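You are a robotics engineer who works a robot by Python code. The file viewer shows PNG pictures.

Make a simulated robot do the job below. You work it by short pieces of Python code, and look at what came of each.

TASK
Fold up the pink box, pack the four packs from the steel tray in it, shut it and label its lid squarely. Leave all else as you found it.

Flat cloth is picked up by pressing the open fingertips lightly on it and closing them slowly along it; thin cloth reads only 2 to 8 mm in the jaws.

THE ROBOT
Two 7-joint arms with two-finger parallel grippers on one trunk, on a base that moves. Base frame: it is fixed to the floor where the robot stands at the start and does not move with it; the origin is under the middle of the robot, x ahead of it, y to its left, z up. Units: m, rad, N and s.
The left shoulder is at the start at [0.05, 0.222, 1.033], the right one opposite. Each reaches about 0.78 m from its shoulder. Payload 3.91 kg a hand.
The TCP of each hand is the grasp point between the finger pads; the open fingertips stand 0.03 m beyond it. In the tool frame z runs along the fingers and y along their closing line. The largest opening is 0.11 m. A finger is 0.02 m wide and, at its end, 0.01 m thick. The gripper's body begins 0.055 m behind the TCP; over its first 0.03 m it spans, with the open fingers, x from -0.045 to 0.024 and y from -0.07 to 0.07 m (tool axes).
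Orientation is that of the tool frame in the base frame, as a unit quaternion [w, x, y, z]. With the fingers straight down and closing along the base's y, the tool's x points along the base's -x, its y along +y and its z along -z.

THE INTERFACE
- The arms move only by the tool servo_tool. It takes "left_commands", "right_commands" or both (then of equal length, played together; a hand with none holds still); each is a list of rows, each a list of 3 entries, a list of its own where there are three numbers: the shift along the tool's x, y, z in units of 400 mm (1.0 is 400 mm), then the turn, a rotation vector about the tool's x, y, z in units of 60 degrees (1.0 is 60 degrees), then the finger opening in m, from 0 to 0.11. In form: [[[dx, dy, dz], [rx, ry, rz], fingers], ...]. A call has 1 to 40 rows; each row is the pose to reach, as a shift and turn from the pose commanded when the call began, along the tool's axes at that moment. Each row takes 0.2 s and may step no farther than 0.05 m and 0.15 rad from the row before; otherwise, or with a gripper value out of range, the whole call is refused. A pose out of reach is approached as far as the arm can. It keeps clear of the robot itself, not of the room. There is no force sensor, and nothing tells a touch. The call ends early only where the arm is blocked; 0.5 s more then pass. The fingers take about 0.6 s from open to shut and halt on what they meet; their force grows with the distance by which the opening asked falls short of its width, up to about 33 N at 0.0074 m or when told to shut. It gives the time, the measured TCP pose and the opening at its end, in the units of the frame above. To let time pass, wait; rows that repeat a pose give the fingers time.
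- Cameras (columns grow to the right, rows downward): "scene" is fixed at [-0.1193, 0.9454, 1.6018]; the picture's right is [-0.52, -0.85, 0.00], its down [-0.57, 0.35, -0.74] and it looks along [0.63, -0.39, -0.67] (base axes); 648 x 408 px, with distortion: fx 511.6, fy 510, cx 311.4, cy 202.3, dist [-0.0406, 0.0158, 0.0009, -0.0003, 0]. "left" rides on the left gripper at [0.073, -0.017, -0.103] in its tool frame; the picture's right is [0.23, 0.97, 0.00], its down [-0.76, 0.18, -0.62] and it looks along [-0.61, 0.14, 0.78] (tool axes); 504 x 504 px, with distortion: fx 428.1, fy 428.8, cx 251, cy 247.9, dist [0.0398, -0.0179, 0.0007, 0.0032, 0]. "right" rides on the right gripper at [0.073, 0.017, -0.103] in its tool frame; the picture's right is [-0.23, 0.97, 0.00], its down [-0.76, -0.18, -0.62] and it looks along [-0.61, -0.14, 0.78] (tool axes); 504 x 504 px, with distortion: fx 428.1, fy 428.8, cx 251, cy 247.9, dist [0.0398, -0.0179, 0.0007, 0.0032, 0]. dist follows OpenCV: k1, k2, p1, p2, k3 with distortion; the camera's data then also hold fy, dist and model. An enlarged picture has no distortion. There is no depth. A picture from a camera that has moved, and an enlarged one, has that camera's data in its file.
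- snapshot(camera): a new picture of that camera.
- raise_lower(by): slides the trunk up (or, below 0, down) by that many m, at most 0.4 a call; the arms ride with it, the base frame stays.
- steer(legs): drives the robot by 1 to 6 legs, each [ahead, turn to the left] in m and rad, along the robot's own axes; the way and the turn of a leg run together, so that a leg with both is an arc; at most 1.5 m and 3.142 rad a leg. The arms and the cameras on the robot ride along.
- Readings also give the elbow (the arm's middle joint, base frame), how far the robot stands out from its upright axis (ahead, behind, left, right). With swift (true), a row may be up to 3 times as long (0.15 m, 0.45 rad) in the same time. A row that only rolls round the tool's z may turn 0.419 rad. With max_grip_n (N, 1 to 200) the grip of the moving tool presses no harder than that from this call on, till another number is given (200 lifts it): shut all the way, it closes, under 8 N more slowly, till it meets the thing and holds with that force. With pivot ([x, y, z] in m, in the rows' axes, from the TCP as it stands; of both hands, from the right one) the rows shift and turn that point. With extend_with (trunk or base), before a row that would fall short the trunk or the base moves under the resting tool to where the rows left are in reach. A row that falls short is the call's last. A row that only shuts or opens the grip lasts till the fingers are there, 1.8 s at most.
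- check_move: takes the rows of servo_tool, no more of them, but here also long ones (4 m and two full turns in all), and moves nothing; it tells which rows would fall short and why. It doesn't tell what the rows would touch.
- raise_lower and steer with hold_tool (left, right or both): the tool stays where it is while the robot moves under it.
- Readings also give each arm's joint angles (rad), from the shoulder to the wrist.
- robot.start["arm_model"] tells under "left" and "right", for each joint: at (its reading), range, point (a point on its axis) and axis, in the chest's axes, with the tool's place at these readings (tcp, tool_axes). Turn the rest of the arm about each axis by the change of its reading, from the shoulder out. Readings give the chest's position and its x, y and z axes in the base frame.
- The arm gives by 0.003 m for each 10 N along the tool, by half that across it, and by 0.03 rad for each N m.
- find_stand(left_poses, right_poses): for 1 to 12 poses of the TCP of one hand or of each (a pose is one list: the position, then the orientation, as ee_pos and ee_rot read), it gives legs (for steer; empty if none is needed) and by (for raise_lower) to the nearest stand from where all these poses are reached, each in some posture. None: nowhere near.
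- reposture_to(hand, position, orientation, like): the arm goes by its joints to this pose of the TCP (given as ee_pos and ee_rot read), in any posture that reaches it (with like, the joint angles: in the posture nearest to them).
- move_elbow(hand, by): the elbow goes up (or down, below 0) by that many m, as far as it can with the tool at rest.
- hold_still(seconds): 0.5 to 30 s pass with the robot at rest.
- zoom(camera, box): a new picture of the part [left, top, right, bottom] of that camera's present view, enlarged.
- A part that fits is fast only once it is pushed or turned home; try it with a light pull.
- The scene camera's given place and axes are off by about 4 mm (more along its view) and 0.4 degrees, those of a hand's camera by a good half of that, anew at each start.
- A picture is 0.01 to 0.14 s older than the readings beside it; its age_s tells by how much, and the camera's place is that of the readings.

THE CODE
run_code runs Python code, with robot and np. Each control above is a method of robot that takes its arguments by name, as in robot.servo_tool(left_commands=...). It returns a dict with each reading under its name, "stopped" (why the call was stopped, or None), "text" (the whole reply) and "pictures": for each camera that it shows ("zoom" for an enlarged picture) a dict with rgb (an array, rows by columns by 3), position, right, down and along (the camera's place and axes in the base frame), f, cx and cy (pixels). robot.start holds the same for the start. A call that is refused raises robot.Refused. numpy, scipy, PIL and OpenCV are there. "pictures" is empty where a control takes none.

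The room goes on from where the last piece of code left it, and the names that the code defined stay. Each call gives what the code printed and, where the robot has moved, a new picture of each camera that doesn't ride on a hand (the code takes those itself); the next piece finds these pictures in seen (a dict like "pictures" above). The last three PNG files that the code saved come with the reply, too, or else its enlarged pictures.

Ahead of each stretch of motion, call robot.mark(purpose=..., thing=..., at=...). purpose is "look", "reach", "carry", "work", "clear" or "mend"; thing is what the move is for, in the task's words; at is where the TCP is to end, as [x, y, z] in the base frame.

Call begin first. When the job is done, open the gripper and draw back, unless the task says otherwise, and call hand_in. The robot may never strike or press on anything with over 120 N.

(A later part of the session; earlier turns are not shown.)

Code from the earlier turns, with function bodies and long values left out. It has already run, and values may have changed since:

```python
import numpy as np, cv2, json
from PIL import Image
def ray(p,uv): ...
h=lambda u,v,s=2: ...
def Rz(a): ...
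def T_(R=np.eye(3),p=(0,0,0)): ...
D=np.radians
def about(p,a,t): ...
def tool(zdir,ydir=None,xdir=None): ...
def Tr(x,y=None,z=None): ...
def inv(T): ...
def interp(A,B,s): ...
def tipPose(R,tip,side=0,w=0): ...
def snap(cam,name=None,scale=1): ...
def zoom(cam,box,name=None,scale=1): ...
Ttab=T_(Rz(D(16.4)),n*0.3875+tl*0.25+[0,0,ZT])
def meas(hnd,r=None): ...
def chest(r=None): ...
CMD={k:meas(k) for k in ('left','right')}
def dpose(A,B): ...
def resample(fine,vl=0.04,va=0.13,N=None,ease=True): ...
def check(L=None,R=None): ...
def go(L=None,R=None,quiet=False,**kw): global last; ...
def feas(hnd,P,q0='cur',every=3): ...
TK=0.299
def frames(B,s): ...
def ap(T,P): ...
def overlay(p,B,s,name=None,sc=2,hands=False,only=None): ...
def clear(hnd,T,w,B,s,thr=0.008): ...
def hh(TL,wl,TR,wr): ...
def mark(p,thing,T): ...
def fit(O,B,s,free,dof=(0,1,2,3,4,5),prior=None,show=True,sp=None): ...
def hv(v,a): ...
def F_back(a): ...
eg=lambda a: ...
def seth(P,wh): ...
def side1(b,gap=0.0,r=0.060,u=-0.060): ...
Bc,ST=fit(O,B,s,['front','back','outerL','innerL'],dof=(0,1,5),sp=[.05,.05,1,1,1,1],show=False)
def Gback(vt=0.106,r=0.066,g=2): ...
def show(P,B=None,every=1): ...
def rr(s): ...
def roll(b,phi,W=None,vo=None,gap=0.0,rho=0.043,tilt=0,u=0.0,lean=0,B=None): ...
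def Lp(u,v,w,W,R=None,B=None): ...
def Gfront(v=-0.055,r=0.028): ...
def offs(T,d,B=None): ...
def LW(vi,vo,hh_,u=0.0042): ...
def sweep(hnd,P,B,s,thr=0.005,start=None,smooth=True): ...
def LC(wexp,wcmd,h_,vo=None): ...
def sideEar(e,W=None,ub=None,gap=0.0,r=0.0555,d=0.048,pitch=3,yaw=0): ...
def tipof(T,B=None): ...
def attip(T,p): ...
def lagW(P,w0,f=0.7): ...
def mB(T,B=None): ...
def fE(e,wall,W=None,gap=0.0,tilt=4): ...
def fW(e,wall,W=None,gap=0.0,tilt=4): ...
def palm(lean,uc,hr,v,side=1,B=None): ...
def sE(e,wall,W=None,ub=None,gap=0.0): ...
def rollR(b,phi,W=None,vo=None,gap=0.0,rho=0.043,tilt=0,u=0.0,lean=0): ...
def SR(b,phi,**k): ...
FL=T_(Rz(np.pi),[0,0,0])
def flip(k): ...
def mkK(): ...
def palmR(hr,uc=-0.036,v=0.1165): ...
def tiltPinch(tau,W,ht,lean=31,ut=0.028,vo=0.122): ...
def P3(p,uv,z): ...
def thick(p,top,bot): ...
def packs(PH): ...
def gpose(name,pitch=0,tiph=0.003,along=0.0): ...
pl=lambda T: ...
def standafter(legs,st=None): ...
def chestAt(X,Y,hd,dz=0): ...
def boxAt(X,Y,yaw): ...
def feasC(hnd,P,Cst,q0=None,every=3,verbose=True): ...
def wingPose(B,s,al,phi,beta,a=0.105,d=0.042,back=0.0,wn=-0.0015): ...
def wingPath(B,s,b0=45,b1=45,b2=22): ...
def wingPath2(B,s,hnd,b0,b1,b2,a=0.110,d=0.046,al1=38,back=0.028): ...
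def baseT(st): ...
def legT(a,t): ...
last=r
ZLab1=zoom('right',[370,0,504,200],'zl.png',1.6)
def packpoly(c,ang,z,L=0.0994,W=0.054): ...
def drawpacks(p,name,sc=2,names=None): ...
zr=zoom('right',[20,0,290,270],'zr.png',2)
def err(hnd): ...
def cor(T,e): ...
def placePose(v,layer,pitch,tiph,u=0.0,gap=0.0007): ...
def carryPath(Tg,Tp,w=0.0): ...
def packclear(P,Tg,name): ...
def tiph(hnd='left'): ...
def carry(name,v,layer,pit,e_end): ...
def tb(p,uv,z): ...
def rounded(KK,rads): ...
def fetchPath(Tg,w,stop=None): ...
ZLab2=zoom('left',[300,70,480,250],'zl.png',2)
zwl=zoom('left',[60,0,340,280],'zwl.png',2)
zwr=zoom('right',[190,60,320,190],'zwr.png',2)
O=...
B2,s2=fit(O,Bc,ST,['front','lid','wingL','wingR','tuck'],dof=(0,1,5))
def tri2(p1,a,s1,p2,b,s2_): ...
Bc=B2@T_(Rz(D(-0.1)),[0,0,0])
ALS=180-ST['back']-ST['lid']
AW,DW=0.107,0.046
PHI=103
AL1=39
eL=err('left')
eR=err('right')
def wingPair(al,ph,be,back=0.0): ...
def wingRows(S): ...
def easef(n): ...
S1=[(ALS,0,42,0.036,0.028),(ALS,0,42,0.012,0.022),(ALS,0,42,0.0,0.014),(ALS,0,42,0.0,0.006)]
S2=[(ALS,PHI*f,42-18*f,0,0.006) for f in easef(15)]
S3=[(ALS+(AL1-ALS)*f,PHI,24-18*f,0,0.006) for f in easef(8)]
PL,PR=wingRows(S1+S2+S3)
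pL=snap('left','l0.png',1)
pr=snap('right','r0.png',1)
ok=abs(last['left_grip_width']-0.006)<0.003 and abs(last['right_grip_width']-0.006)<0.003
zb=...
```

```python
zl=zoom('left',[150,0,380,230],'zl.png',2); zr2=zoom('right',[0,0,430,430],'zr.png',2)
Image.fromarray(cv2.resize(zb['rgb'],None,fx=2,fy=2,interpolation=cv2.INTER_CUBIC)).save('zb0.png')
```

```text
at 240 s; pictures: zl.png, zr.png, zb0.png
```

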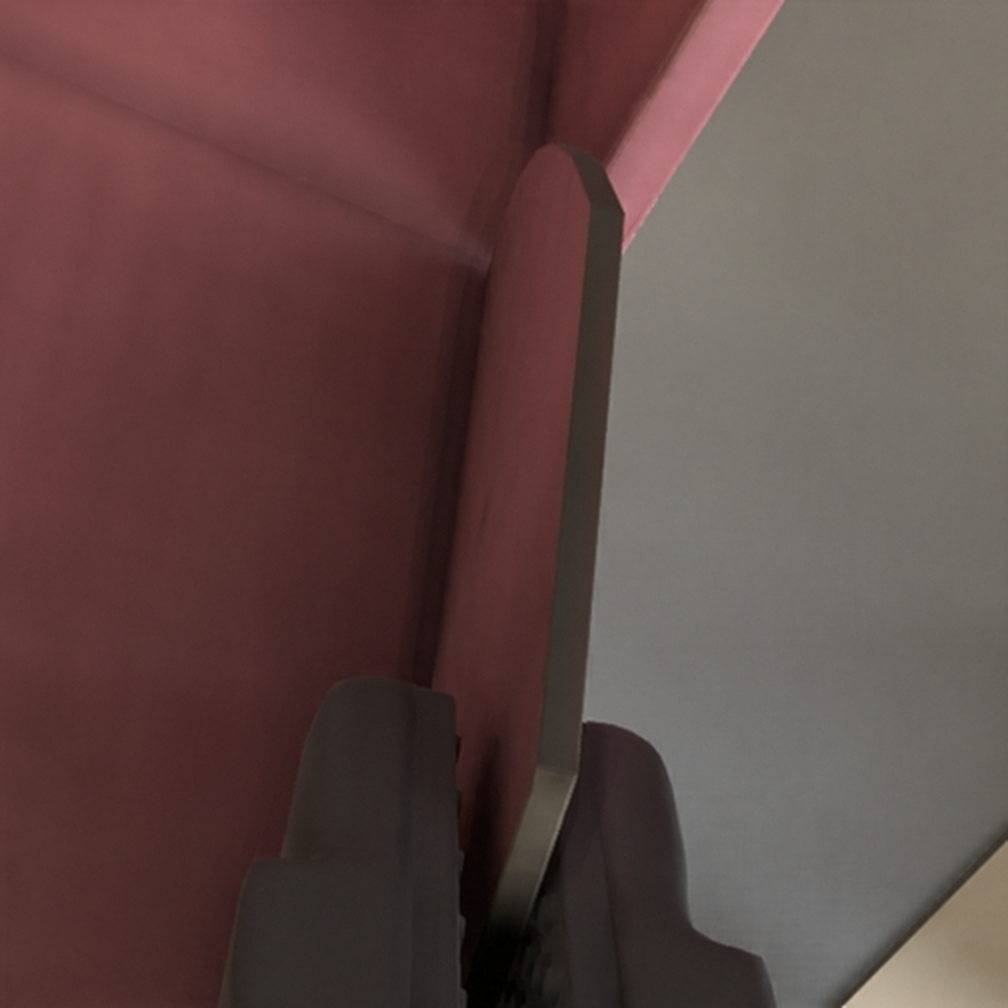

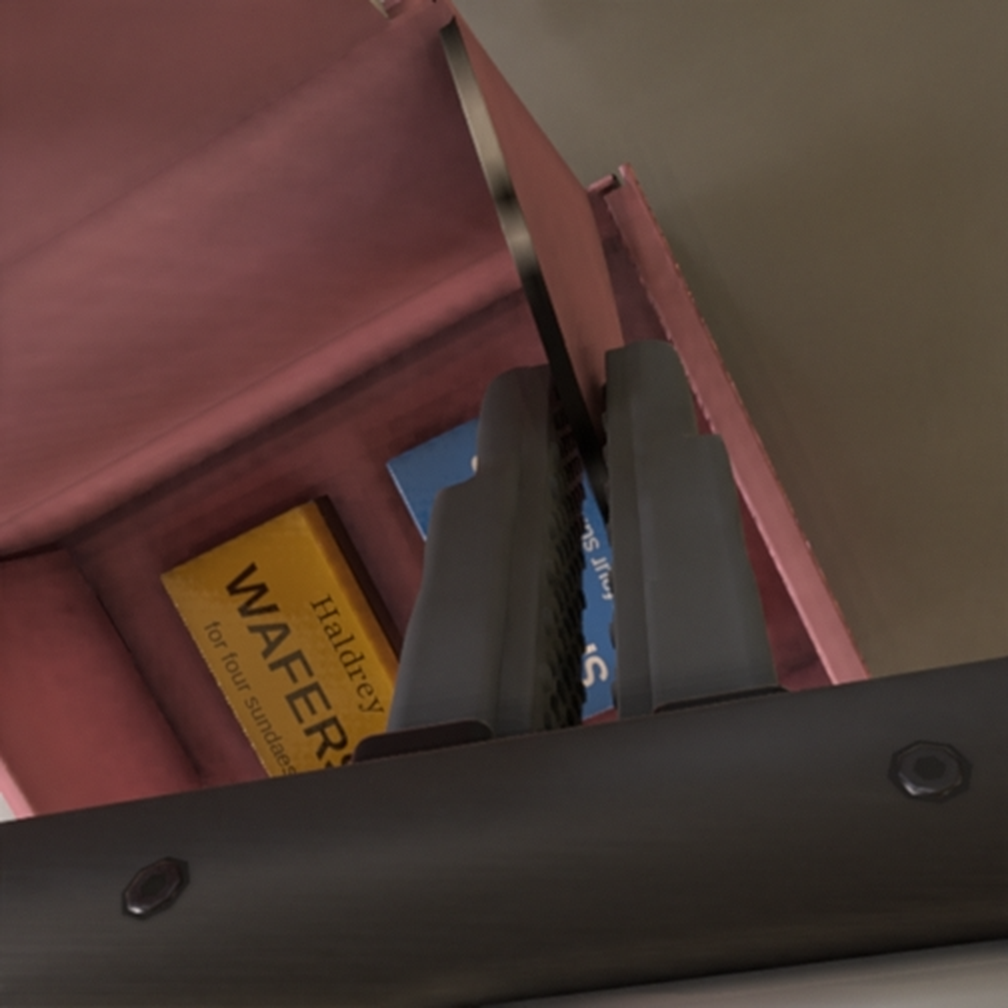

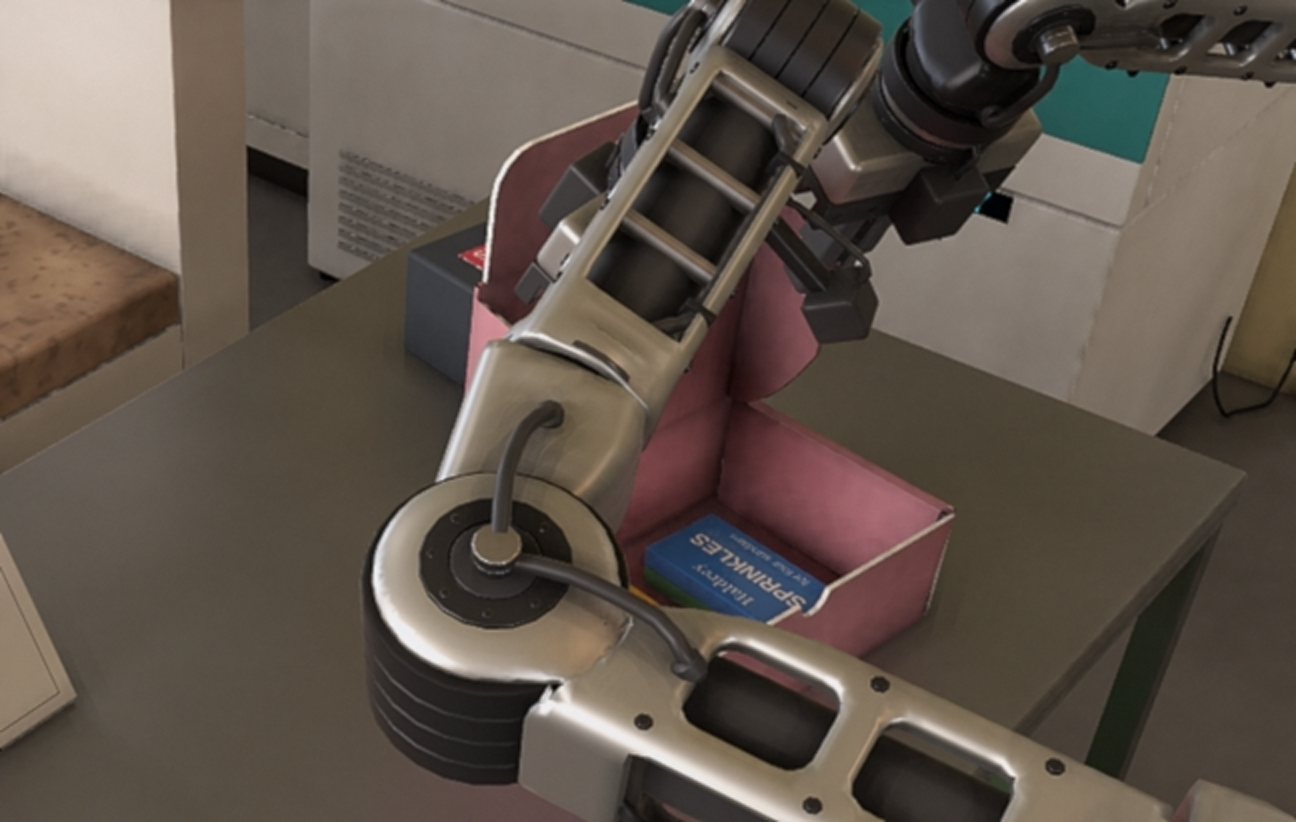

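```python
RI=[(-74,201,-3),(74,201,-3)]; RO=[(-74,191.5,-3),(74,191.5,-3)]
O=[(zl,2,'wingL',(217,172,0),(589,207)),(zl,2,'wingL',(272,172,0),(539,765)),(zl,2,'rimL',RI,(700,0)),(zl,2,'rimL',RI,(608,165)),(zl,2,'rimL',RO,(783,0)),
   (zl,2,'back',[(151,-100,0),(151,100,0)],(0,52)),(zl,2,'back',[(151,-100,0),(151,100,0)],(480,257)),
   (zr2,2,'rimR',(74.3,201,-3),(607,196)),(zr2,2,'rimR',RI,(835,684)),(zr2,2,'rimR',RO,(870,678)),
   (zr2,2,'wingR',[(294,108,-1.5),(272,172,-1.5)],(450,30)),(zr2,2,'wingR',[(294,108,-1.5),(272,172,-1.5)],(508,205)),(zr2,2,'wingR',[(294,108,-1.5),(272,172,-1.5)],(592,440)),
   (zr2,2,'rimL',RI,(0,755)),
   (zb,2,'front',(-150.2,-116,-3),(954,514)),(zb,2,'front',[(-150.2,-116,-1.5),(-150.2,116,-1.5)],(835,585)),(zb,2,'lid',(299,108,-1.5),(478,288))]
B2,s2=fit(O,Bc,ST,['lid','wingL','wingR'],dof=(0,1,5)); X=inv(Bc)@B2; print(X[:3,3]*1000)
B3,s3=fit(O,Bc,ST,['lid','wingL','wingR'],show=False)
for hnd in ('left','right'):
    F=frames(B2,s2)['wing'+hnd[0].upper()]; print(hnd,(ap(inv(F)@meas(hnd),[0,0,0.03])[0]*1000-[151,108,0]).round(1))
```

```text
wingL [217. 172.   0.] 0.0
  wingL [272. 172.   0.] 0.4
  rimL [-74. 201.  -3.  74. 201.  -3.] 0.7
  rimL [-74. 201.  -3.  74. 201.  -3.] 0.1
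  rimL [-74.  191.5  -3.   74.  191.5  -3. ] 2.2
  back [ 151. -100.    0.  151.  100.    0.] 0.9
  back [ 151. -100.    0.  151.  100.    0.] 0.9
  rimR [ 74.3 201.   -3. ] 1.2
  rimR [-74. 201.  -3.  74. 201.  -3.] 0.7
  rimR [-74.  191.5  -3.   74.  191.5  -3. ] 1.6
  wingR [294.  108.   -1.5 272.  172.   -1.5] 0.6
  wingR [294.  108.   -1.5 272.  172.   -1.5] 0.6
  wingR [294.  108.   -1.5 272.  172.   -1.5] 0.2
  rimL [-74. 201.  -3.  74. 201.  -3.] 0.4
  front [-150.2 -116.    -3. ] 2.8
  front [-150.2 -116.    -1.5 -150.2  116.    -1.5] 1.3
  lid [299.  108.   -1.5] 1.7
box in table frame mm [177.3 -94.    3. ] rot deg [ 0.   0.  -9.2] {'lid': np.float64(3.9), 'wingL': np.float64(101.9), 'wingR': np.float64(101.2)}
[-4.5931  0.3902  0.    ]
box in table frame mm [175.9 -93.7   3.7] rot deg [ 0.   1.  -9.5] {'lid': np.float64(4.8), 'wingL': np.float64(102.0), 'wingR': np.float64(101.1)}
left [107.4  37.3   0.7]
right [106.1  45.9   0.1]
at 240 s; pictures: none, as the robot has not moved
```

```python
Bc=B2.copy(); ST.update(lid=s2['lid'],wingL=s2['wingL'],wingR=s2['wingR'])
def lidmove(hnd,al,dbe,T0,s0):
    k='wing'+hnd[0].upper(); s1=dict(s0,lid=180-s0['back']-al)
    F0=frames(Bc,s0)[k]; F1=frames(Bc,s1)[k]; X=inv(F0)@T0; c=ap(X,[0,0,0.024])[0]
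    return F1@about(c,[0,0,1],D(dbe))@X,s1
al0=180-ST['back']-ST['lid']; AL1=39
PL=[];PR=[]
for f in easef(8):
    TL,s1=lidmove('left',al0+(AL1-al0)*f,-12*f,CMD['left'],ST); TR,_=lidmove('right',al0+(AL1-al0)*f,-18*f,CMD['right'],ST)
    PL.append((TL,0.006)); PR.append((TR,0.006))
show(PL,every=3); show(PR,every=3)
print(clear('left',Tr(err('left'))@TL,0.006,Bc,s1,0.02),clear('right',Tr(err('right'))@TR,0.006,Bc,s1,0.02))
ext=[(Tr(-TL[:3,2]*0.027)@TL,0.03)]
check(PL+ext,PR+[(Tr(-TR[:3,2]*0.027)@TR,0.03)]); _=feas('left',PL+ext,every=4)
print(min(hh(a[0],a[1],b[0],b[1]) for a,b in zip(PL[::2],PR[::2])))
```

```text
0 [ 27.  95. 176.] z [ 0.49  0.07 -0.87] x [-0.85 -0.18 -0.5 ] w 0.006
3 [ -6.  95. 151.] z [ 0.71  0.06 -0.7 ] x [-0.68 -0.18 -0.71] w 0.006
6 [-28.  94. 116.] z [ 0.87  0.04 -0.49] x [-0.47 -0.19 -0.86] w 0.006
7 [-31.  94. 109.] z [ 0.89  0.04 -0.45] x [-0.43 -0.19 -0.88] w 0.006
0 [ 22. -99. 172.] z [ 0.48 -0.1  -0.87] x [ 0.84 -0.24  0.49] w 0.006
3 [-10. -99. 146.] z [ 0.67 -0.08 -0.74] x [ 0.71 -0.25  0.66] w 0.006
6 [-30. -99. 110.] z [ 0.82 -0.05 -0.57] x [ 0.54 -0.25  0.8 ] w 0.006
7 [-32. -99. 103.] z [ 0.84 -0.05 -0.54] x [ 0.51 -0.25  0.82] w 0.006
['rail/tuck 19', 'motor/tuck 7', 'tip+1/wingL -1', 'fing+1/wingL -0', 'tip-1/wingL 3', 'fing-1/wingL 3'] ['rail/tuck 13', 'body/tuck 16', 'tip+1/wingR -1', 'fing+1/wingR 1', 'tip-1/wingR 3', 'fing-1/wingR 4']
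every row is in reach
        0 [ 1.65  0.48 -1.26  1.72  1.16 -1.8   1.35] mg 0.20 jump 0.00 elb [0.32 0.34 0.03]
        4 [ 1.44  0.59 -1.29  2.2   0.7  -1.82  1.62] mg 0.19 jump 0.15 elb [ 0.31  0.37 -0.03]
        8 [ 1.41  0.61 -1.52  2.43  0.34 -1.9   1.83] mg 0.08 jump 0.16 elb [ 0.3   0.38 -0.04]
0.041293553364541075
at 240 s; pictures: scene
```

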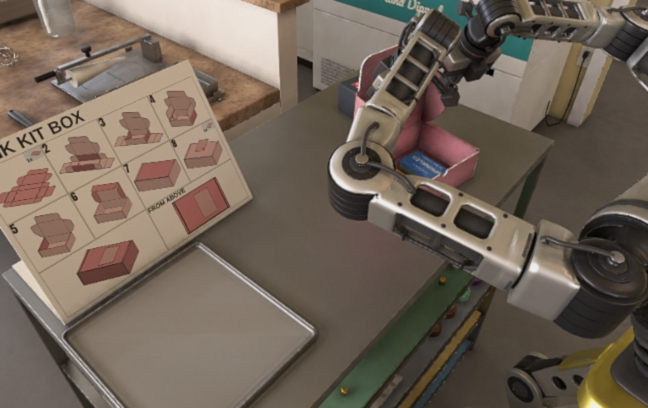

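```python
mark('work','lid of the pink box',PL[-1][0]); go(PL,PR); ST.update(lid=s1['lid'])
a=snap('left'); b=snap('right')
overlay(a,Bc,ST,'l.png',2,only=['lid','wingL','rimL','tuck','front']); overlay(b,Bc,ST,'r.png',2,only=['lid','wingR','rimR','tuck','front'])
zb=zoom('scene',[290,20,510,230]); overlay(zb,Bc,ST,'zb.png',2,only=['lid','wingL','wingR','rimR','rimL','tuck','front'])
```

```text
left t=242.4 err mm (table axes) [1.5 1.9 0.4] rot deg [-0.2  0.4 -0.2] w 0.0053 q [ 1.48  0.64 -1.62  2.35  0.35 -1.75  1.87] chest z 1.1434
right t=242.4 err mm (table axes) [ 2.5 -0.4  2.3] rot deg [ 0.2 -0.  -0.2] w 0.0059 q [ 1.65  0.57 -1.73  2.27 -2.57  1.62  1.99] chest z 1.1434
at 242 s; pictures: scene, l.png, r.png, zb.png
```

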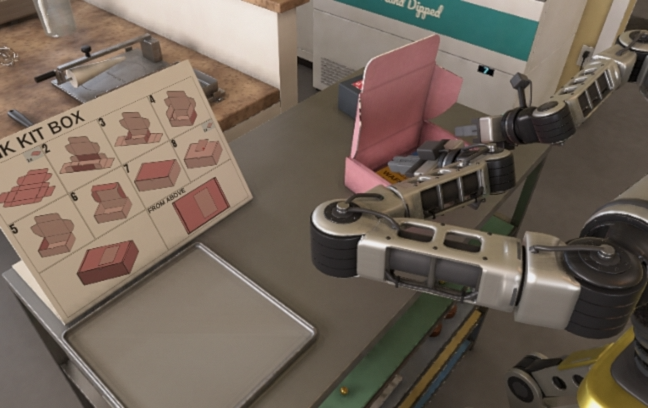

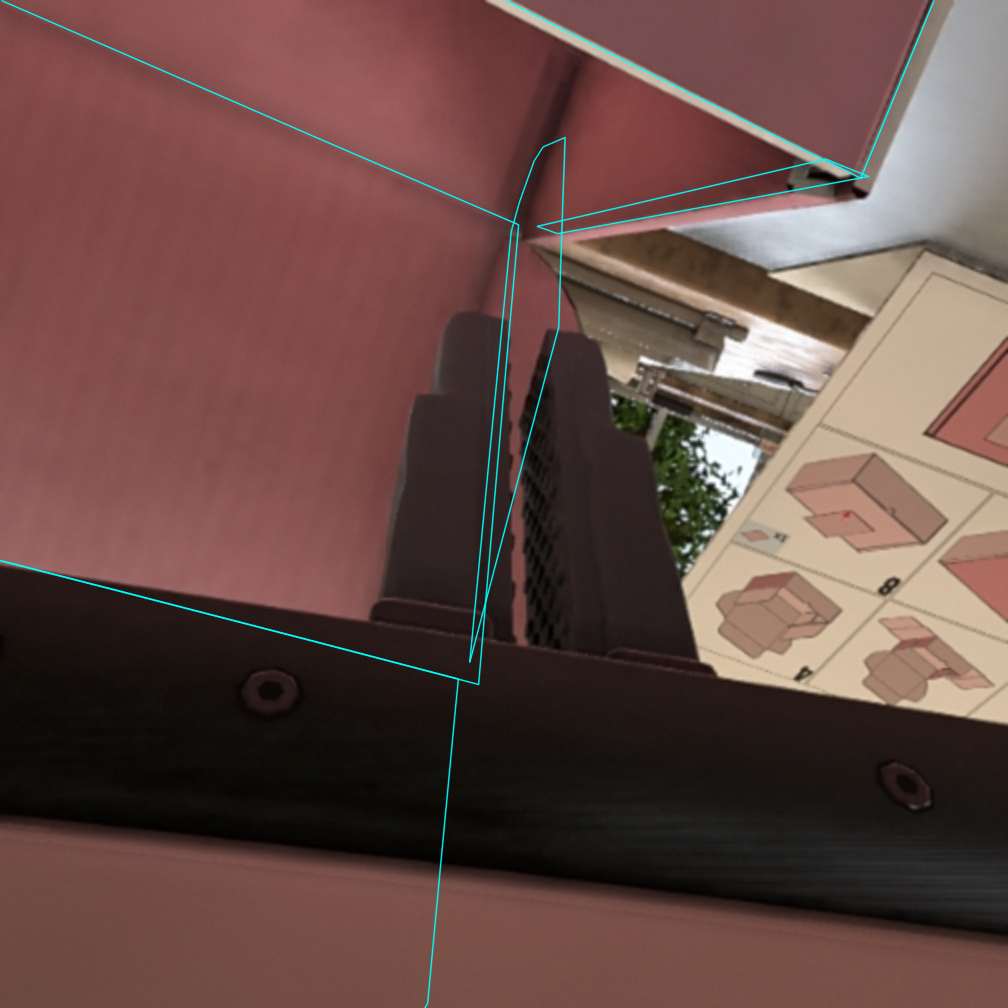

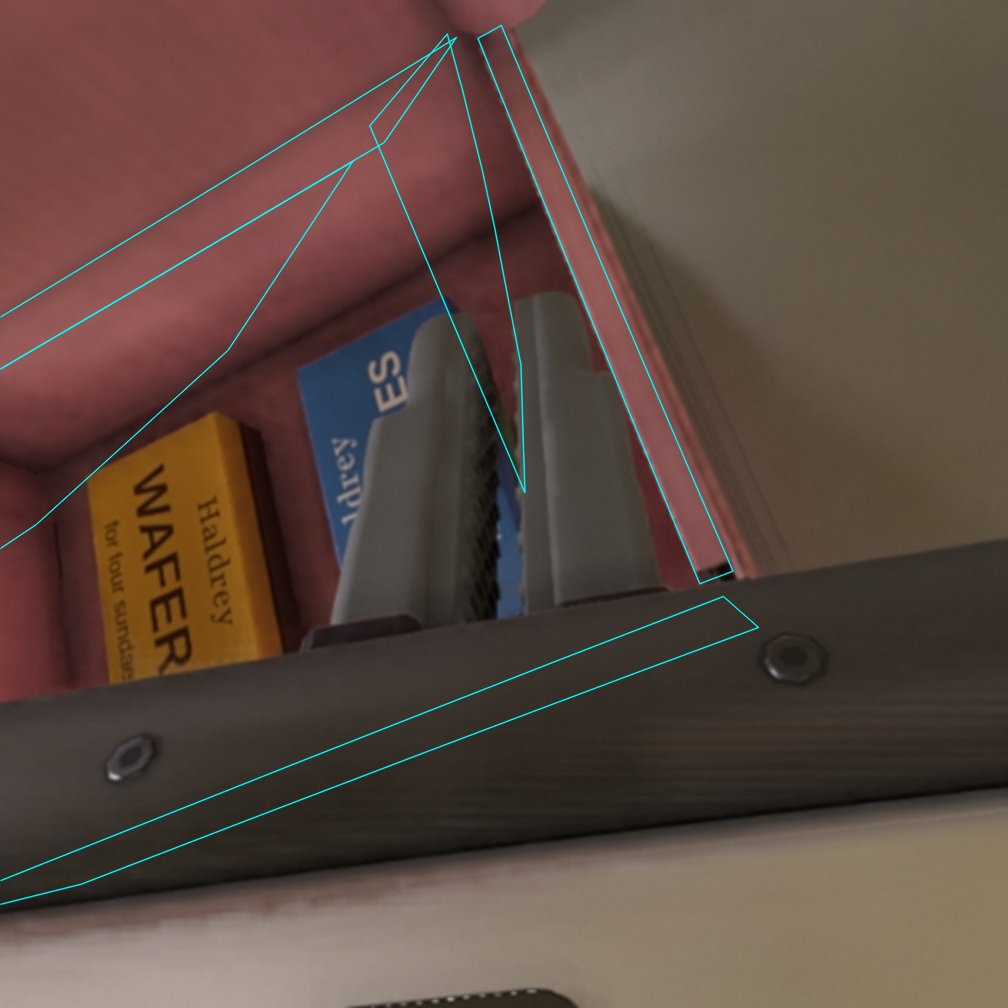

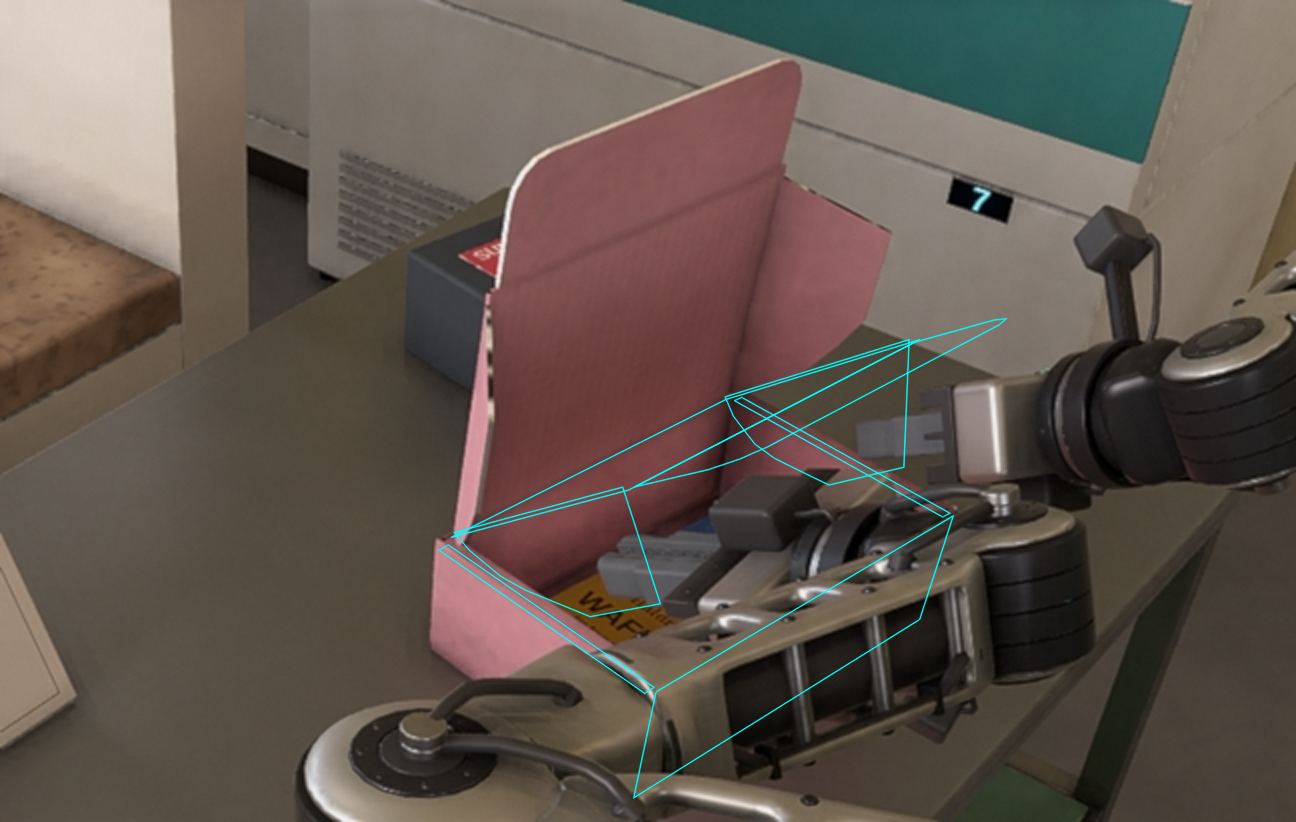

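```python
ST.update(lid=5,wingL=57,wingR=57)
zc=zoom('scene',[330,25,480,200],'zc.png',2)
O=[(zb,2,'wingR',(272,172,0),(890,232)),(zb,2,'wingR',(217,172,0),(866,320)),(zb,2,'lid',(299,108,-1.5),(490,293)),(zb,2,'lid',(299,-108,0),(783,167)),
   (zb,2,'tuck',[(368.5,84,0),(368.5,-84,0)],(560,149)),(zb,2,'tuck',[(368.5,84,0),(368.5,-84,0)],(770,66)),(zb,2,'wingL',(272,172,-1.5),(491,408))]
B2,s2=fit(O,Bc,ST,['lid','wingL','wingR','tuck'],dof=(0,1,5),sp=[.002,.002,.002,.01,.01,.01])
overlay(zc,B2,s2,'zo.png',2,only=['lid','wingL','wingR','tuck'])
```

```text
wingR [272. 172.   0.] 0.3
  wingR [217. 172.   0.] 0.1
  lid [299.  108.   -1.5] 2.1
  lid [ 299. -108.    0.] 1.3
  tuck [368.5  84.    0.  368.5 -84.    0. ] 0.1
  tuck [368.5  84.    0.  368.5 -84.    0. ] 0.0
  wingL [272.  172.   -1.5] 3.6
box in table frame mm [175.9 -97.9   3. ] rot deg [ 0.  0. -9.] {'lid': np.float64(4.3), 'wingL': np.float64(51.4), 'wingR': np.float64(55.9), 'tuck': np.float64(5.5)}
at 242 s; pictures: zc.png, zo.png
```

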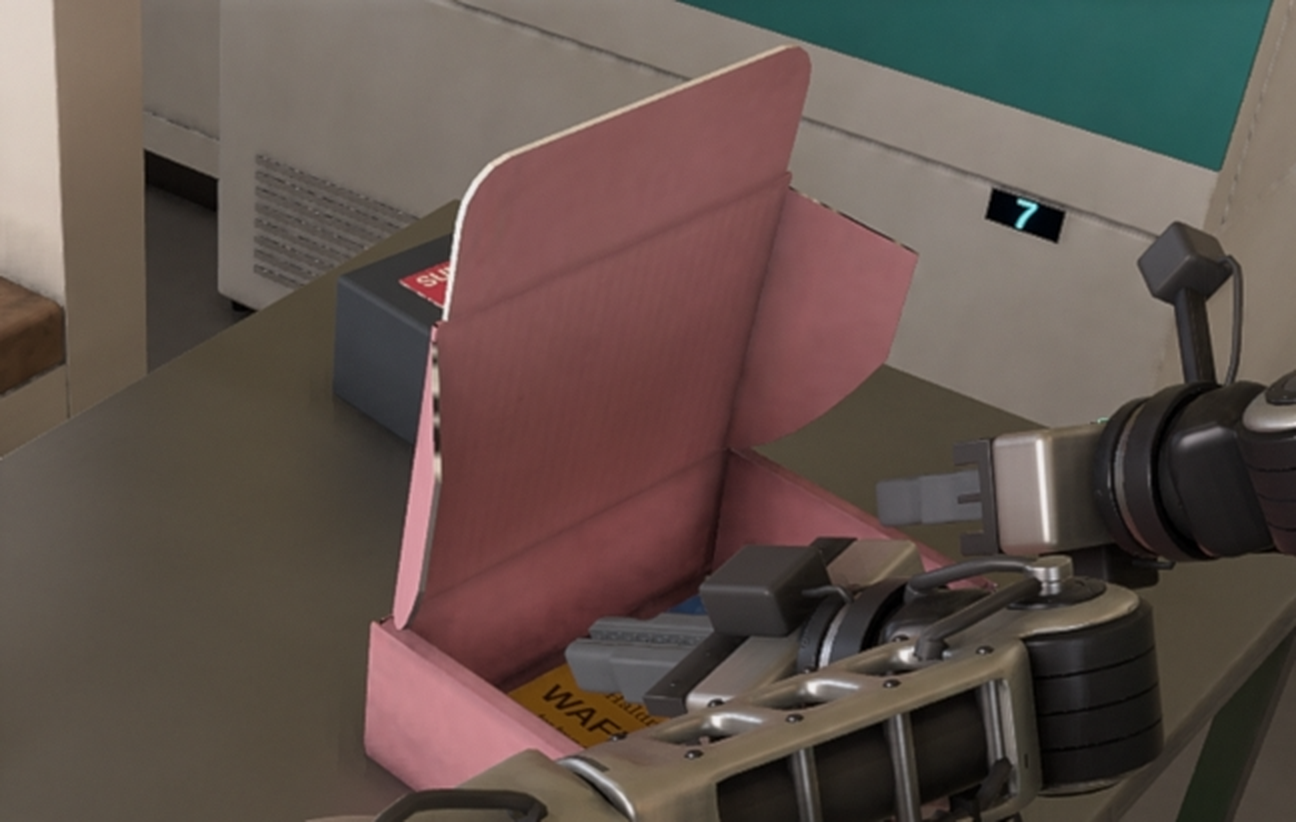

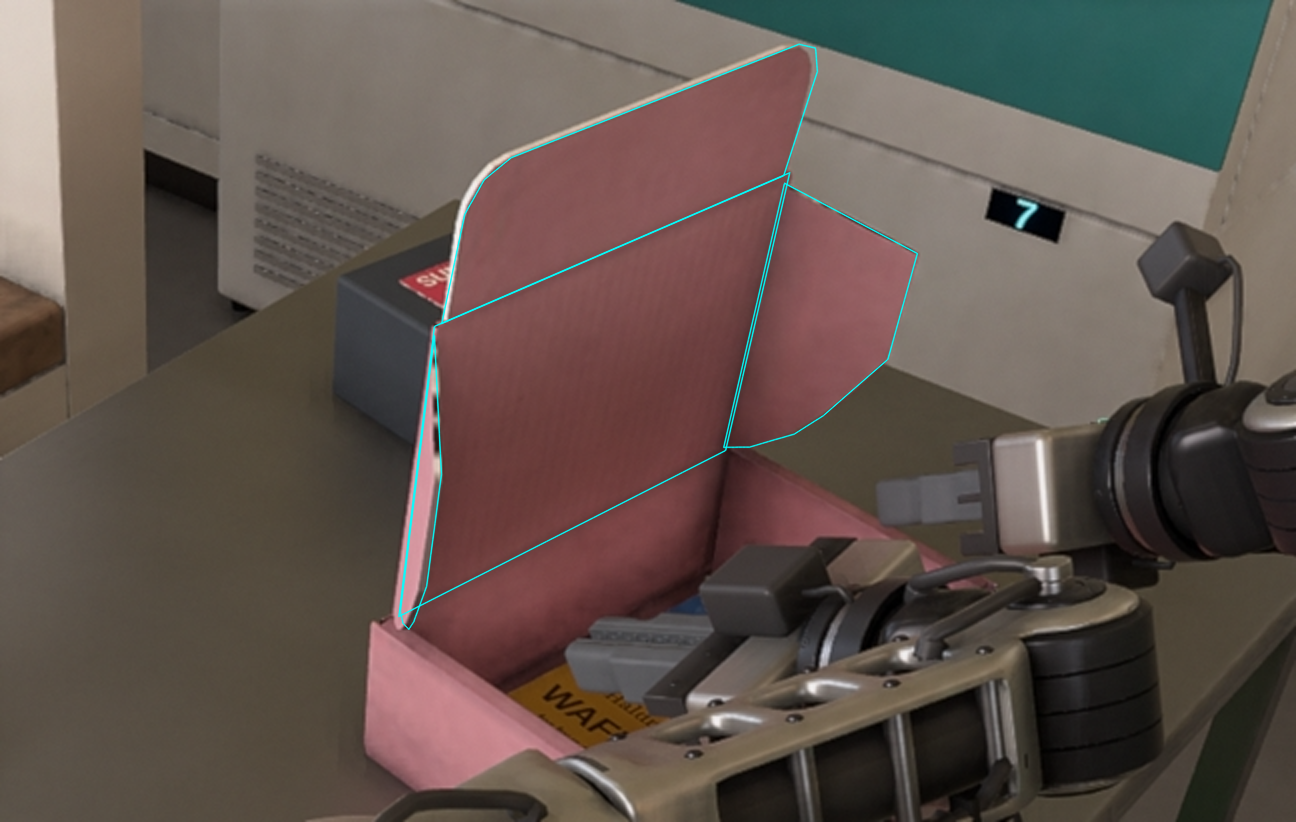

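```python
ST.update(lid=5.5,wingL=52,wingR=55,tuck=2.0); ALS=180-ST['back']-ST['lid']
def wingP(hnd,al,ph,be,back=0.0,a=0.107,d=0.047):
    T,s2=wingPose(Bc,ST,al,ph,be,a,d,back); return T@FL if hnd=='left' else mB(T)
def sAt(al,psi=None,**kw):
    s=dict(ST,lid=180-ST['back']-al); s.update(kw)
    if psi is not None: s['tuck']=psi
    return s
def tuckSide(al,psi,back=0.0,cam=-1,t=0.047,vt=-0.088,yaw=0):
    F=frames(Bc,sAt(al,psi))['tuck']; z=np.array([-np.sin(D(yaw)),np.cos(D(yaw)),0]); R=tool(z,xdir=[cam,0,0])
    return F@tipPose(R,np.array([TK+t,vt,-0.0015])-z*back)
C1=chest()
for dz in (0,0.06):
  Cst=Tr([0,0,dz])@C1
  for be in (8,14):
    print('dz',dz,'beta',be)
    for hnd in ('left','right'):
        P=[(wingP(hnd,ALS,53,be,k),0) for k in (0.045,0.02)]+[(wingP(hnd,ALS,ph,be),0) for ph in np.linspace(53,100,5)]+[(wingP(hnd,al,100,be),0) for al in np.linspace(ALS,39,5)[1:]]+[(wingP(hnd,39,100,be,0.027),0)]
        pa=feasC(hnd,P,Cst,q0=None,verbose=False); print('      margins',np.array([p[3] for p in pa]).round(2))
for cam in (1,-1):
    print('cam',cam)
    T0=wingP('right',39,100,10,0.027); T1=tuckSide(39,0,0.035,cam)
    P=[(interp(T0,T1,f),0) for f in np.linspace(0,1,9)]+[(tuckSide(39,ps_,0,cam),0) for ps_ in np.linspace(0,92,7)]
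    feasC('right',P,C1,q0=np.array(last['right_joint angles']),every=2)
```

```text
dz 0 beta 8
    left n 12/12 ext 0.242..0.476 min margin 0.08 jump 0.37
      margins [0.17 0.21 0.24 0.21 0.18 0.15 0.12 0.18 0.2  0.23 0.16 0.08]
    right n 12/12 ext 0.252..0.491 min margin 0.10 jump 0.36
      margins [0.17 0.21 0.23 0.21 0.19 0.15 0.12 0.19 0.23 0.27 0.1  0.12]
dz 0 beta 14
    left n 12/12 ext 0.237..0.452 min margin 0.06 jump 0.39
      margins [0.28 0.32 0.35 0.31 0.25 0.2  0.14 0.17 0.22 0.22 0.14 0.06]
    right n 12/12 ext 0.247..0.467 min margin 0.08 jump 0.39
      margins [0.08 0.08 0.08 0.26 0.21 0.16 0.1  0.15 0.22 0.24 0.19 0.1 ]
dz 0.06 beta 8
    left n 12/12 ext 0.252..0.455 min margin 0.12 jump 0.39
      margins [0.21 0.25 0.28 0.25 0.22 0.18 0.15 0.2  0.26 0.28 0.21 0.12]
    right n 12/12 ext 0.262..0.471 min margin 0.06 jump 0.38
      margins [0.07 0.07 0.06 0.25 0.22 0.19 0.15 0.21 0.25 0.3  0.25 0.16]
dz 0.06 beta 14
    left n 12/12 ext 0.252..0.433 min margin 0.12 jump 0.40
      margins [0.27 0.3  0.33 0.29 0.23 0.17 0.12 0.15 0.2  0.23 0.21 0.12]
    right n 12/12 ext 0.261..0.449 min margin 0.08 jump 0.39
      margins [0.1  0.09 0.08 0.29 0.24 0.19 0.13 0.17 0.24 0.29 0.25 0.16]
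cam 1
  unreachable at 1  0.029864886344010078
  unreachable at 2 2 0.002713758519461873
        0 [ 1.65  0.59 -1.72  2.4  -2.64  1.71  1.95] mg 0.11 jump 0.00 elb [0.31 0.37 0.02]
        4 [ 0.35  0.97 -0.5   2.38 -2.6   0.43  0.27] mg 0.14 jump 1.60 elb [ 0.13  0.46 -0.16]
        6 [ 1.36  1.26 -1.59  2.08 -2.77 -0.41  0.44] mg 0.09 jump 0.58 elb [ 0.16  0.5  -0.02]
        8 [ 1.94  1.03 -2.22  1.71 -2.78 -1.05  0.27] mg 0.08 jump 0.41 elb [0.21 0.47 0.05]
       10 [ 1.93  0.96 -2.24  1.78 -2.7  -0.95 -0.09] mg 0.16 jump 0.30 elb [0.23 0.46 0.05]
       12 [ 1.85  0.97 -2.23  1.78 -2.71 -0.95 -0.68] mg 0.15 jump 0.30 elb [0.23 0.46 0.04]
       14 [ 1.76  0.93 -2.19  1.71 -2.73 -0.97 -1.24] mg 0.13 jump 0.29 elb [0.24 0.45 0.02]
       15 [ 1.72  0.91 -2.17  1.66 -2.73 -0.99 -1.51] mg 0.13 jump 0.27 elb [0.25 0.45 0.02]
    right n 14/16 ext 0.220..0.426 min margin 0.04 jump 1.60
cam -1
        0 [ 1.65  0.59 -1.72  2.4  -2.64  1.71  1.95] mg 0.11 jump 0.00 elb [0.31 0.37 0.02]
        2 [ 1.26  0.86 -1.1   2.36 -2.24  1.37  1.68] mg 0.16 jump 0.32 elb [ 0.25  0.44 -0.05]
        4 [ 0.94  0.92 -0.66  2.16 -1.7   1.19  1.42] mg 0.35 jump 0.27 elb [ 0.21  0.45 -0.1 ]
        6 [ 0.72  0.8  -0.37  1.92 -1.25  1.25  1.25] mg 0.59 jump 0.24 elb [ 0.2   0.43 -0.15]
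        8 [ 0.62  0.7  -0.3   1.71 -0.85  1.28  1.21] mg 0.72 jump 0.21 elb [ 0.2   0.41 -0.18]
       10 [ 0.62  0.69 -0.38  1.78 -0.89  1.18  0.94] mg 0.73 jump 0.29 elb [ 0.2   0.41 -0.18]
       12 [ 0.53  0.63 -0.32  1.78 -0.95  1.23  0.38] mg 0.74 jump 0.29 elb [ 0.19  0.39 -0.2 ]
       14 [ 0.49  0.51 -0.23  1.71 -1.06  1.34 -0.17] mg 0.67 jump 0.28 elb [ 0.19  0.36 -0.22]
       15 [ 0.49  0.45 -0.2   1.66 -1.11  1.39 -0.45] mg 0.62 jump 0.28 elb [ 0.19  0.35 -0.23]
    right n 16/16 ext 0.249..0.426 min margin 0.11 jump 0.32
at 242 s; pictures: none, as the robot has not moved
```

```python
BE=10; eL=np.array([0.001,0.002,0.0]); eR=np.array([0.0005,0.001,0.0015])
PP2={}
for hnd,ph,e in (('left',52,eL),('right',55,eR)):
    sg=1 if hnd=='left' else -1
    Tin=cor(wingP(hnd,ALS,ph,BE),e); Tpre=cor(wingP(hnd,ALS,ph,BE,0.048),e)
    K1=tipPose(interp(CMD[hnd],Tpre,0.62)[:3,:3],ap(Bc,[-0.022,sg*0.125,0.205])[0])
    PP2[hnd]=rounded([(CMD[hnd],0.006),(K1,0.03),(Tpre,0.034),(Tin,0.034)],(0.05,0.016))
n=max(len(resample(PP2[k],vl=0.035,va=0.13)) for k in PP2)
PL=resample(PP2['left'],vl=0.035,va=0.13,N=n); PR=resample(PP2['right'],vl=0.035,va=0.13,N=n)
show(PL); print(sweep('left',PL,Bc,ST,0.014)); print(sweep('right',PR,Bc,ST,0.014)); check(PL,PR)
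print(min(hh(a[0],a[1],b[0],b[1]) for a,b in zip(PL[::2],PR[::2])))
```

```text
0 [-30.  97. 117.] z [ 0.88  0.01 -0.48] x [-0.48 -0.15 -0.87] w 0.008
1 [-28. 101. 133.] z [ 0.83 -0.03 -0.55] x [-0.55 -0.08 -0.83] w 0.012
2 [-26. 106. 148.] z [ 0.78 -0.07 -0.62] x [-0.62  0.01 -0.78] w 0.016
3 [-25. 111. 164.] z [ 0.72 -0.1  -0.69] x [-0.68  0.09 -0.73] w 0.020
4 [-23. 116. 178.] z [ 0.65 -0.12 -0.75] x [-0.73  0.17 -0.66] w 0.023
5 [-19. 121. 191.] z [ 0.58 -0.14 -0.8 ] x [-0.76  0.26 -0.59] w 0.027
6 [-14. 126. 203.] z [ 0.5  -0.15 -0.85] x [-0.78  0.34 -0.52] w 0.029
7 [ -5. 130. 211.] z [ 0.42 -0.14 -0.9 ] x [-0.79  0.43 -0.44] w 0.031
8 [  6. 134. 216.] z [ 0.33 -0.13 -0.93] x [-0.79  0.51 -0.35] w 0.033
9 [ 18. 138. 219.] z [ 0.25 -0.12 -0.96] x [-0.77  0.58 -0.27] w 0.034
10 [ 28. 137. 192.] z [ 0.21 -0.11 -0.97] x [-0.76  0.61 -0.23] w 0.034
11 [ 31. 135. 177.] z [ 0.21 -0.11 -0.97] x [-0.76  0.61 -0.23] w 0.034
{'tip+1/wingL': (12.0, 10), 'fing+1/wingL': (14.0, 11)}
{}
every row is in reach
0.06385262220012645
at 242 s; pictures: scene
```

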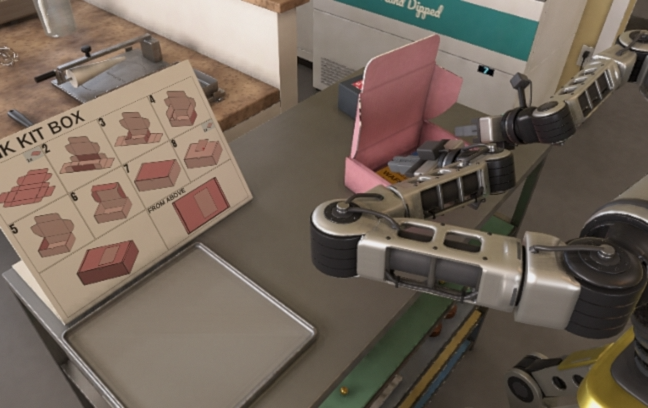

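```python
mark('mend','wings of the lid',PL[-1][0]); go(PL,PR)
a=snap('left'); b=snap('right')
overlay(a,Bc,ST,'l.png',2,only=['lid','wingL','rimL','tuck','back']); overlay(b,Bc,ST,'r.png',2,only=['lid','wingR','rimR','tuck','back'])
```

```text
left t=245.4 err mm (table axes) [ 2.5  2.2 -0.4] rot deg [ 0.2  0.3 -0.3] w 0.0336 q [ 1.77  0.6  -1.37  1.45  1.6  -1.69  0.23] chest z 1.1406
right t=245.4 err mm (table axes) [0.8 0.2 1.5] rot deg [-0.2 -0.1 -0.1] w 0.0341 q [ 1.87  0.51 -1.53  1.39 -1.45  1.58  0.24] chest z 1.1406
at 245 s; pictures: scene, l.png, r.png
```

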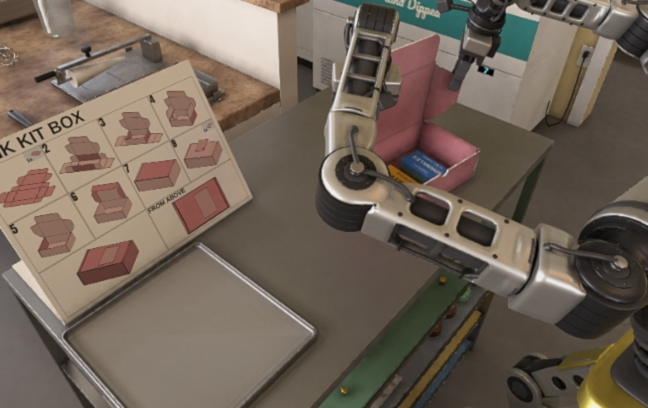

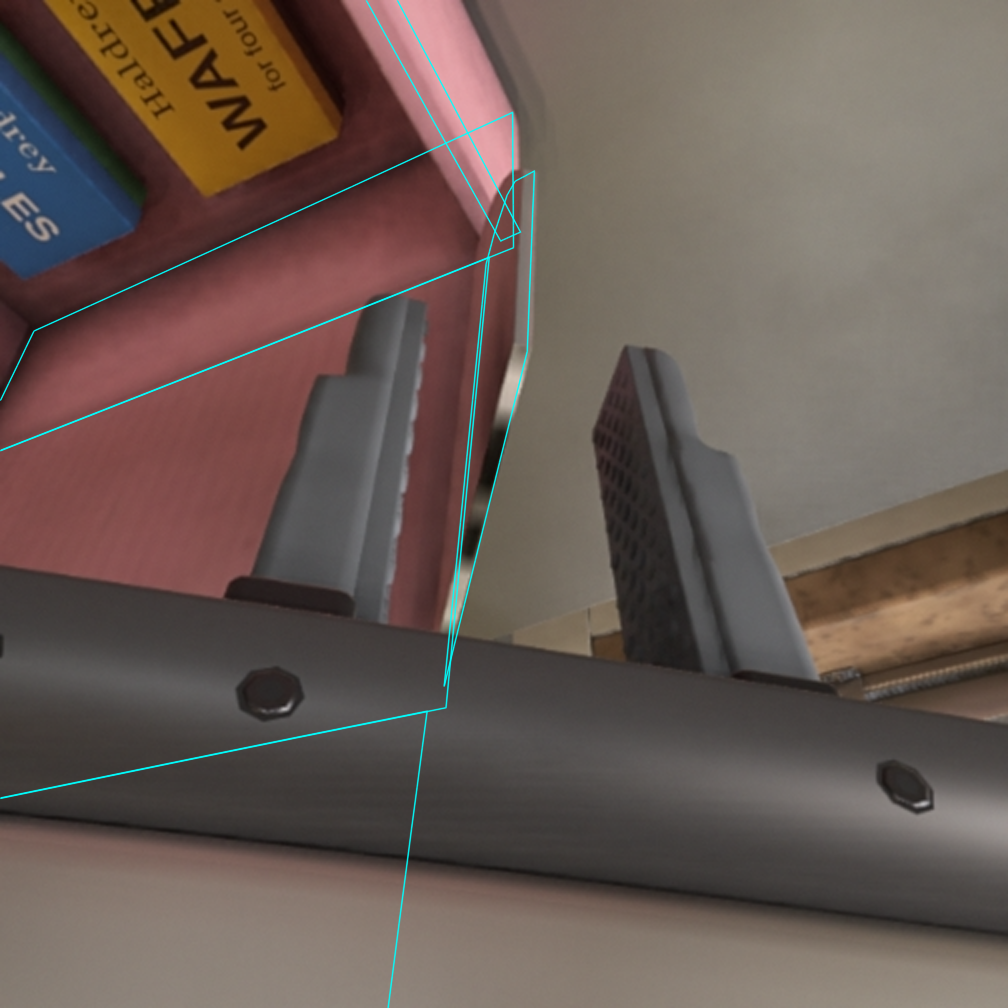

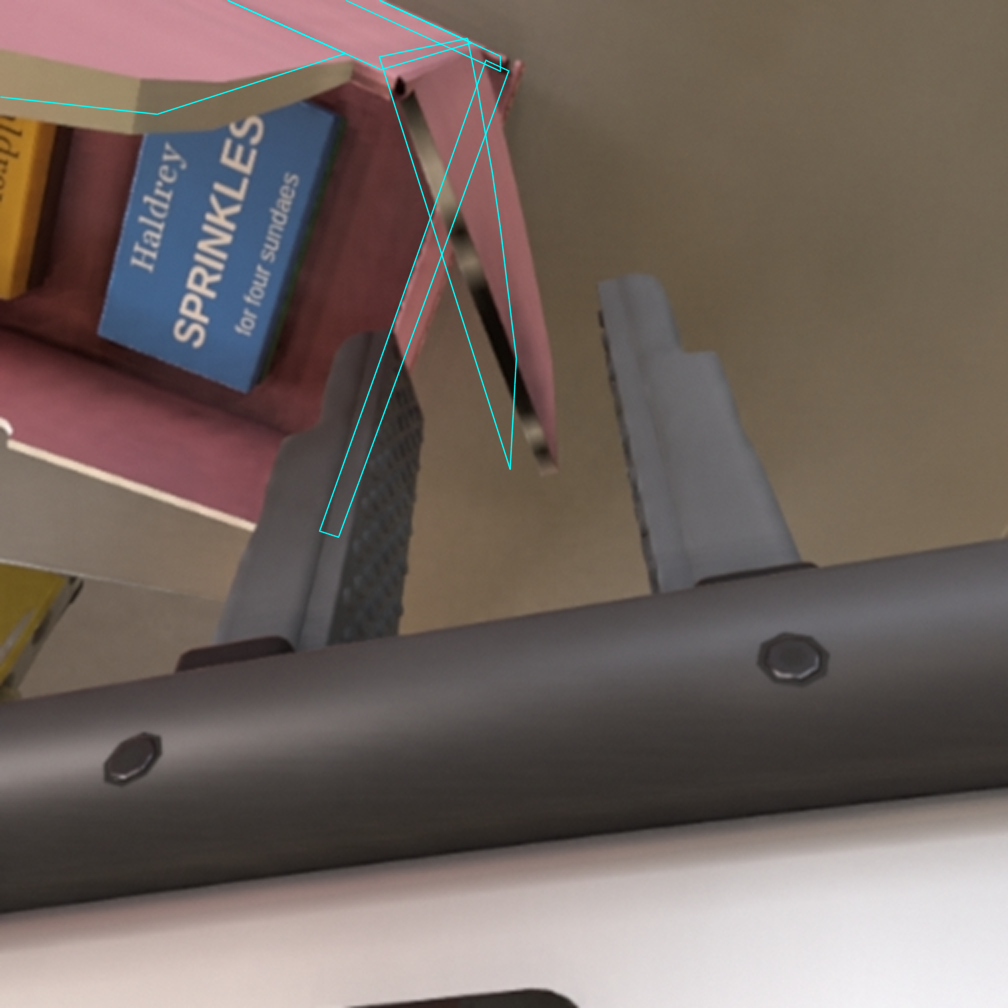

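```python
FE=[(294,108,-1.5),(272,172,-1.5)]
O=[(a,2,'wingL',(272,172,0),(514,345)),(a,2,'wingL',(217,172,0),(522,170)),(a,2,'wingL',FE,(490,465)),(a,2,'wingL',FE,(452,615)),(a,2,'rimL',RI,(345,0)),(a,2,'rimL',RI,(480,228)),
   (b,2,'wingR',(272,172,0),(538,474)),(b,2,'wingR',FE,(406,104)),(b,2,'wingR',FE,(482,300)),(b,2,'rimR',RI,(393,328)),(b,2,'rimR',RI,(432,215)),
   (b,2,'front',[(-150.2,-116,-1.5),(-150.2,116,-1.5)],(20,446)),(b,2,'front',[(-150.2,-116,-1.5),(-150.2,116,-1.5)],(250,526)),(b,2,'tuck',(299,-104,-1.5),(352,68)),
   (b,2,'outerR',(78.5,193,-3),(521,62))]
B2,s2=fit(O,Bc,ST,['lid','wingL','wingR'],dof=(0,1,5)); X=inv(Bc)@B2; print(X[:3,3]*1000)
for hnd in ('left','right'):
    F=frames(B2,s2)['wing'+hnd[0].upper()]; Xh=inv(F)@meas(hnd); print(hnd,(ap(Xh,[0,0,0.03])[0]*1000-[151,108,0]).round(1),Xh[:3,1].round(3))
```

```text
wingL [272. 172.   0.] 0.5
  wingL [217. 172.   0.] 0.7
  wingL [294.  108.   -1.5 272.  172.   -1.5] 0.3
  wingL [294.  108.   -1.5 272.  172.   -1.5] 0.7
  rimL [-74. 201.  -3.  74. 201.  -3.] 0.5
  rimL [-74. 201.  -3.  74. 201.  -3.] 0.5
  wingR [272. 172.   0.] 0.4
  wingR [294.  108.   -1.5 272.  172.   -1.5] 0.2
  wingR [294.  108.   -1.5 272.  172.   -1.5] 0.1
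  rimR [-74. 201.  -3.  74. 201.  -3.] 0.5
  rimR [-74. 201.  -3.  74. 201.  -3.] 0.2
  front [-150.2 -116.    -1.5 -150.2  116.    -1.5] 0.2
  front [-150.2 -116.    -1.5 -150.2  116.    -1.5] 0.2
  tuck [ 299.  -104.    -1.5] 0.5
  outerR [ 78.5 193.   -3. ] 1.0
box in table frame mm [176.5 -95.4   3. ] rot deg [ 0.   0.  -9.3] {'lid': np.float64(6.1), 'wingL': np.float64(52.3), 'wingR': np.float64(51.1)}
[-0.4868 -1.5081  0.    ]
left [106.9  46.7  -4.9] [-0.008 -0.01  -1.   ]
right [107.4  44.7   1.1] [-0.002  0.069 -0.998]
at 245 s; pictures: none, as the robot has not moved
```

```python
Bc=B2.copy(); ST.update(lid=s2['lid'],wingL=s2['wingL'],wingR=s2['wingR']); ALS=180-ST['back']-ST['lid']
eL=err('left')*0.8; eR=err('right'); PHI=100; AL1=39; P2={}
fphi=np.r_[easef(7),np.ones(7)]; fal=np.r_[np.zeros(6),easef(8)]
for hnd,e in (('left',eL),('right',eR)):
    ph0=ST['wing'+hnd[0].upper()]
    T0=cor(wingP(hnd,ALS,ph0,BE),e)
    P2[hnd]=[(T0,0.014),(T0,0.0)]+[(cor(wingP(hnd,ALS+(AL1-ALS)*g,ph0+(PHI-ph0)*f,BE),e),0.0) for f,g in zip(fphi,fal)]
    Ts=[CMD[hnd]]+[T for T,w in P2[hnd]]; print('max step',np.max([dpose(x,y) for x,y in zip(Ts[:-1],Ts[1:])],0).round(3), dpose(Ts[0],Ts[1]))
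    print(clear(hnd,wingP(hnd,AL1,PHI,BE),0.003,Bc,sAt(AL1,wingL=PHI,wingR=PHI),0.015))
r=check(P2['left'],P2['right'])
if 'every row' in r['text']:
    go(P2['left'][:2],P2['right'][:2],max_grip_n=20)
    if last['left_grip_width']>0.0005 and last['right_grip_width']>0.0005:
        mark('work','lid of the pink box',P2['left'][-1][0]); go(P2['left'][2:],P2['right'][2:])
        ST=sAt(AL1,wingL=PHI,wingR=PHI)
    a=snap('left'); b=snap('right')
    overlay(a,Bc,ST,'l.png',2,only=['lid','wingL','rimL','tuck','front']); overlay(b,Bc,ST,'r.png',2,only=['lid','wingR','rimR','tuck','front'])
    zb=zoom('scene',[290,20,510,230]); overlay(zb,Bc,ST,'zb.png',2,only=['lid','wingL','wingR','rimR','rimL','tuck','front'])
```

```text
max step [0.017 0.139] (np.float64(0.0030971012330976624), np.float64(0.011599054473274025))
['motor/tuck 10', 'tip+1/wingL 0', 'fing+1/wingL 3', 'tip-1/wingL -0', 'fing-1/wingL 3']
max step [0.017 0.142] (np.float64(0.0038570968384977465), np.float64(0.06759904681891872))
['tip+1/wingR 0', 'fing+1/wingR 3', 'tip-1/wingR -0', 'fing-1/wingR 3']
every row is in reach
left t=247.7 err mm (table axes) [ 2.2  1.6 -0.3] rot deg [-0.1  0.2 -0.4] w 0.0022 q [ 1.77  0.61 -1.37  1.48  1.6  -1.68  0.25] chest z 1.1406
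right t=247.7 err mm (table axes) [0.1 0.2 1.6] rot deg [ 0.4 -0.1 -0.1] w 0.0021 q [ 1.86  0.52 -1.52  1.39 -1.45  1.57  0.17] chest z 1.1406
left t=251.0 err mm (table axes) [2.5 0.9 1.7] rot deg [ 0.   0.  -0.4] w 0.0021 q [ 1.65  0.64 -1.77  2.36  0.48 -1.68  1.97] chest z 1.1428
right t=251.0 err mm (table axes) [-0.5  2.   2.7] rot deg [-0.3 -0.2 -0.4] w 0.002 q [ 1.8   0.55 -1.91  2.32 -2.62  1.58  2.06] chest z 1.1428
at 251 s; pictures: scene, l.png, r.png, zb.png
```

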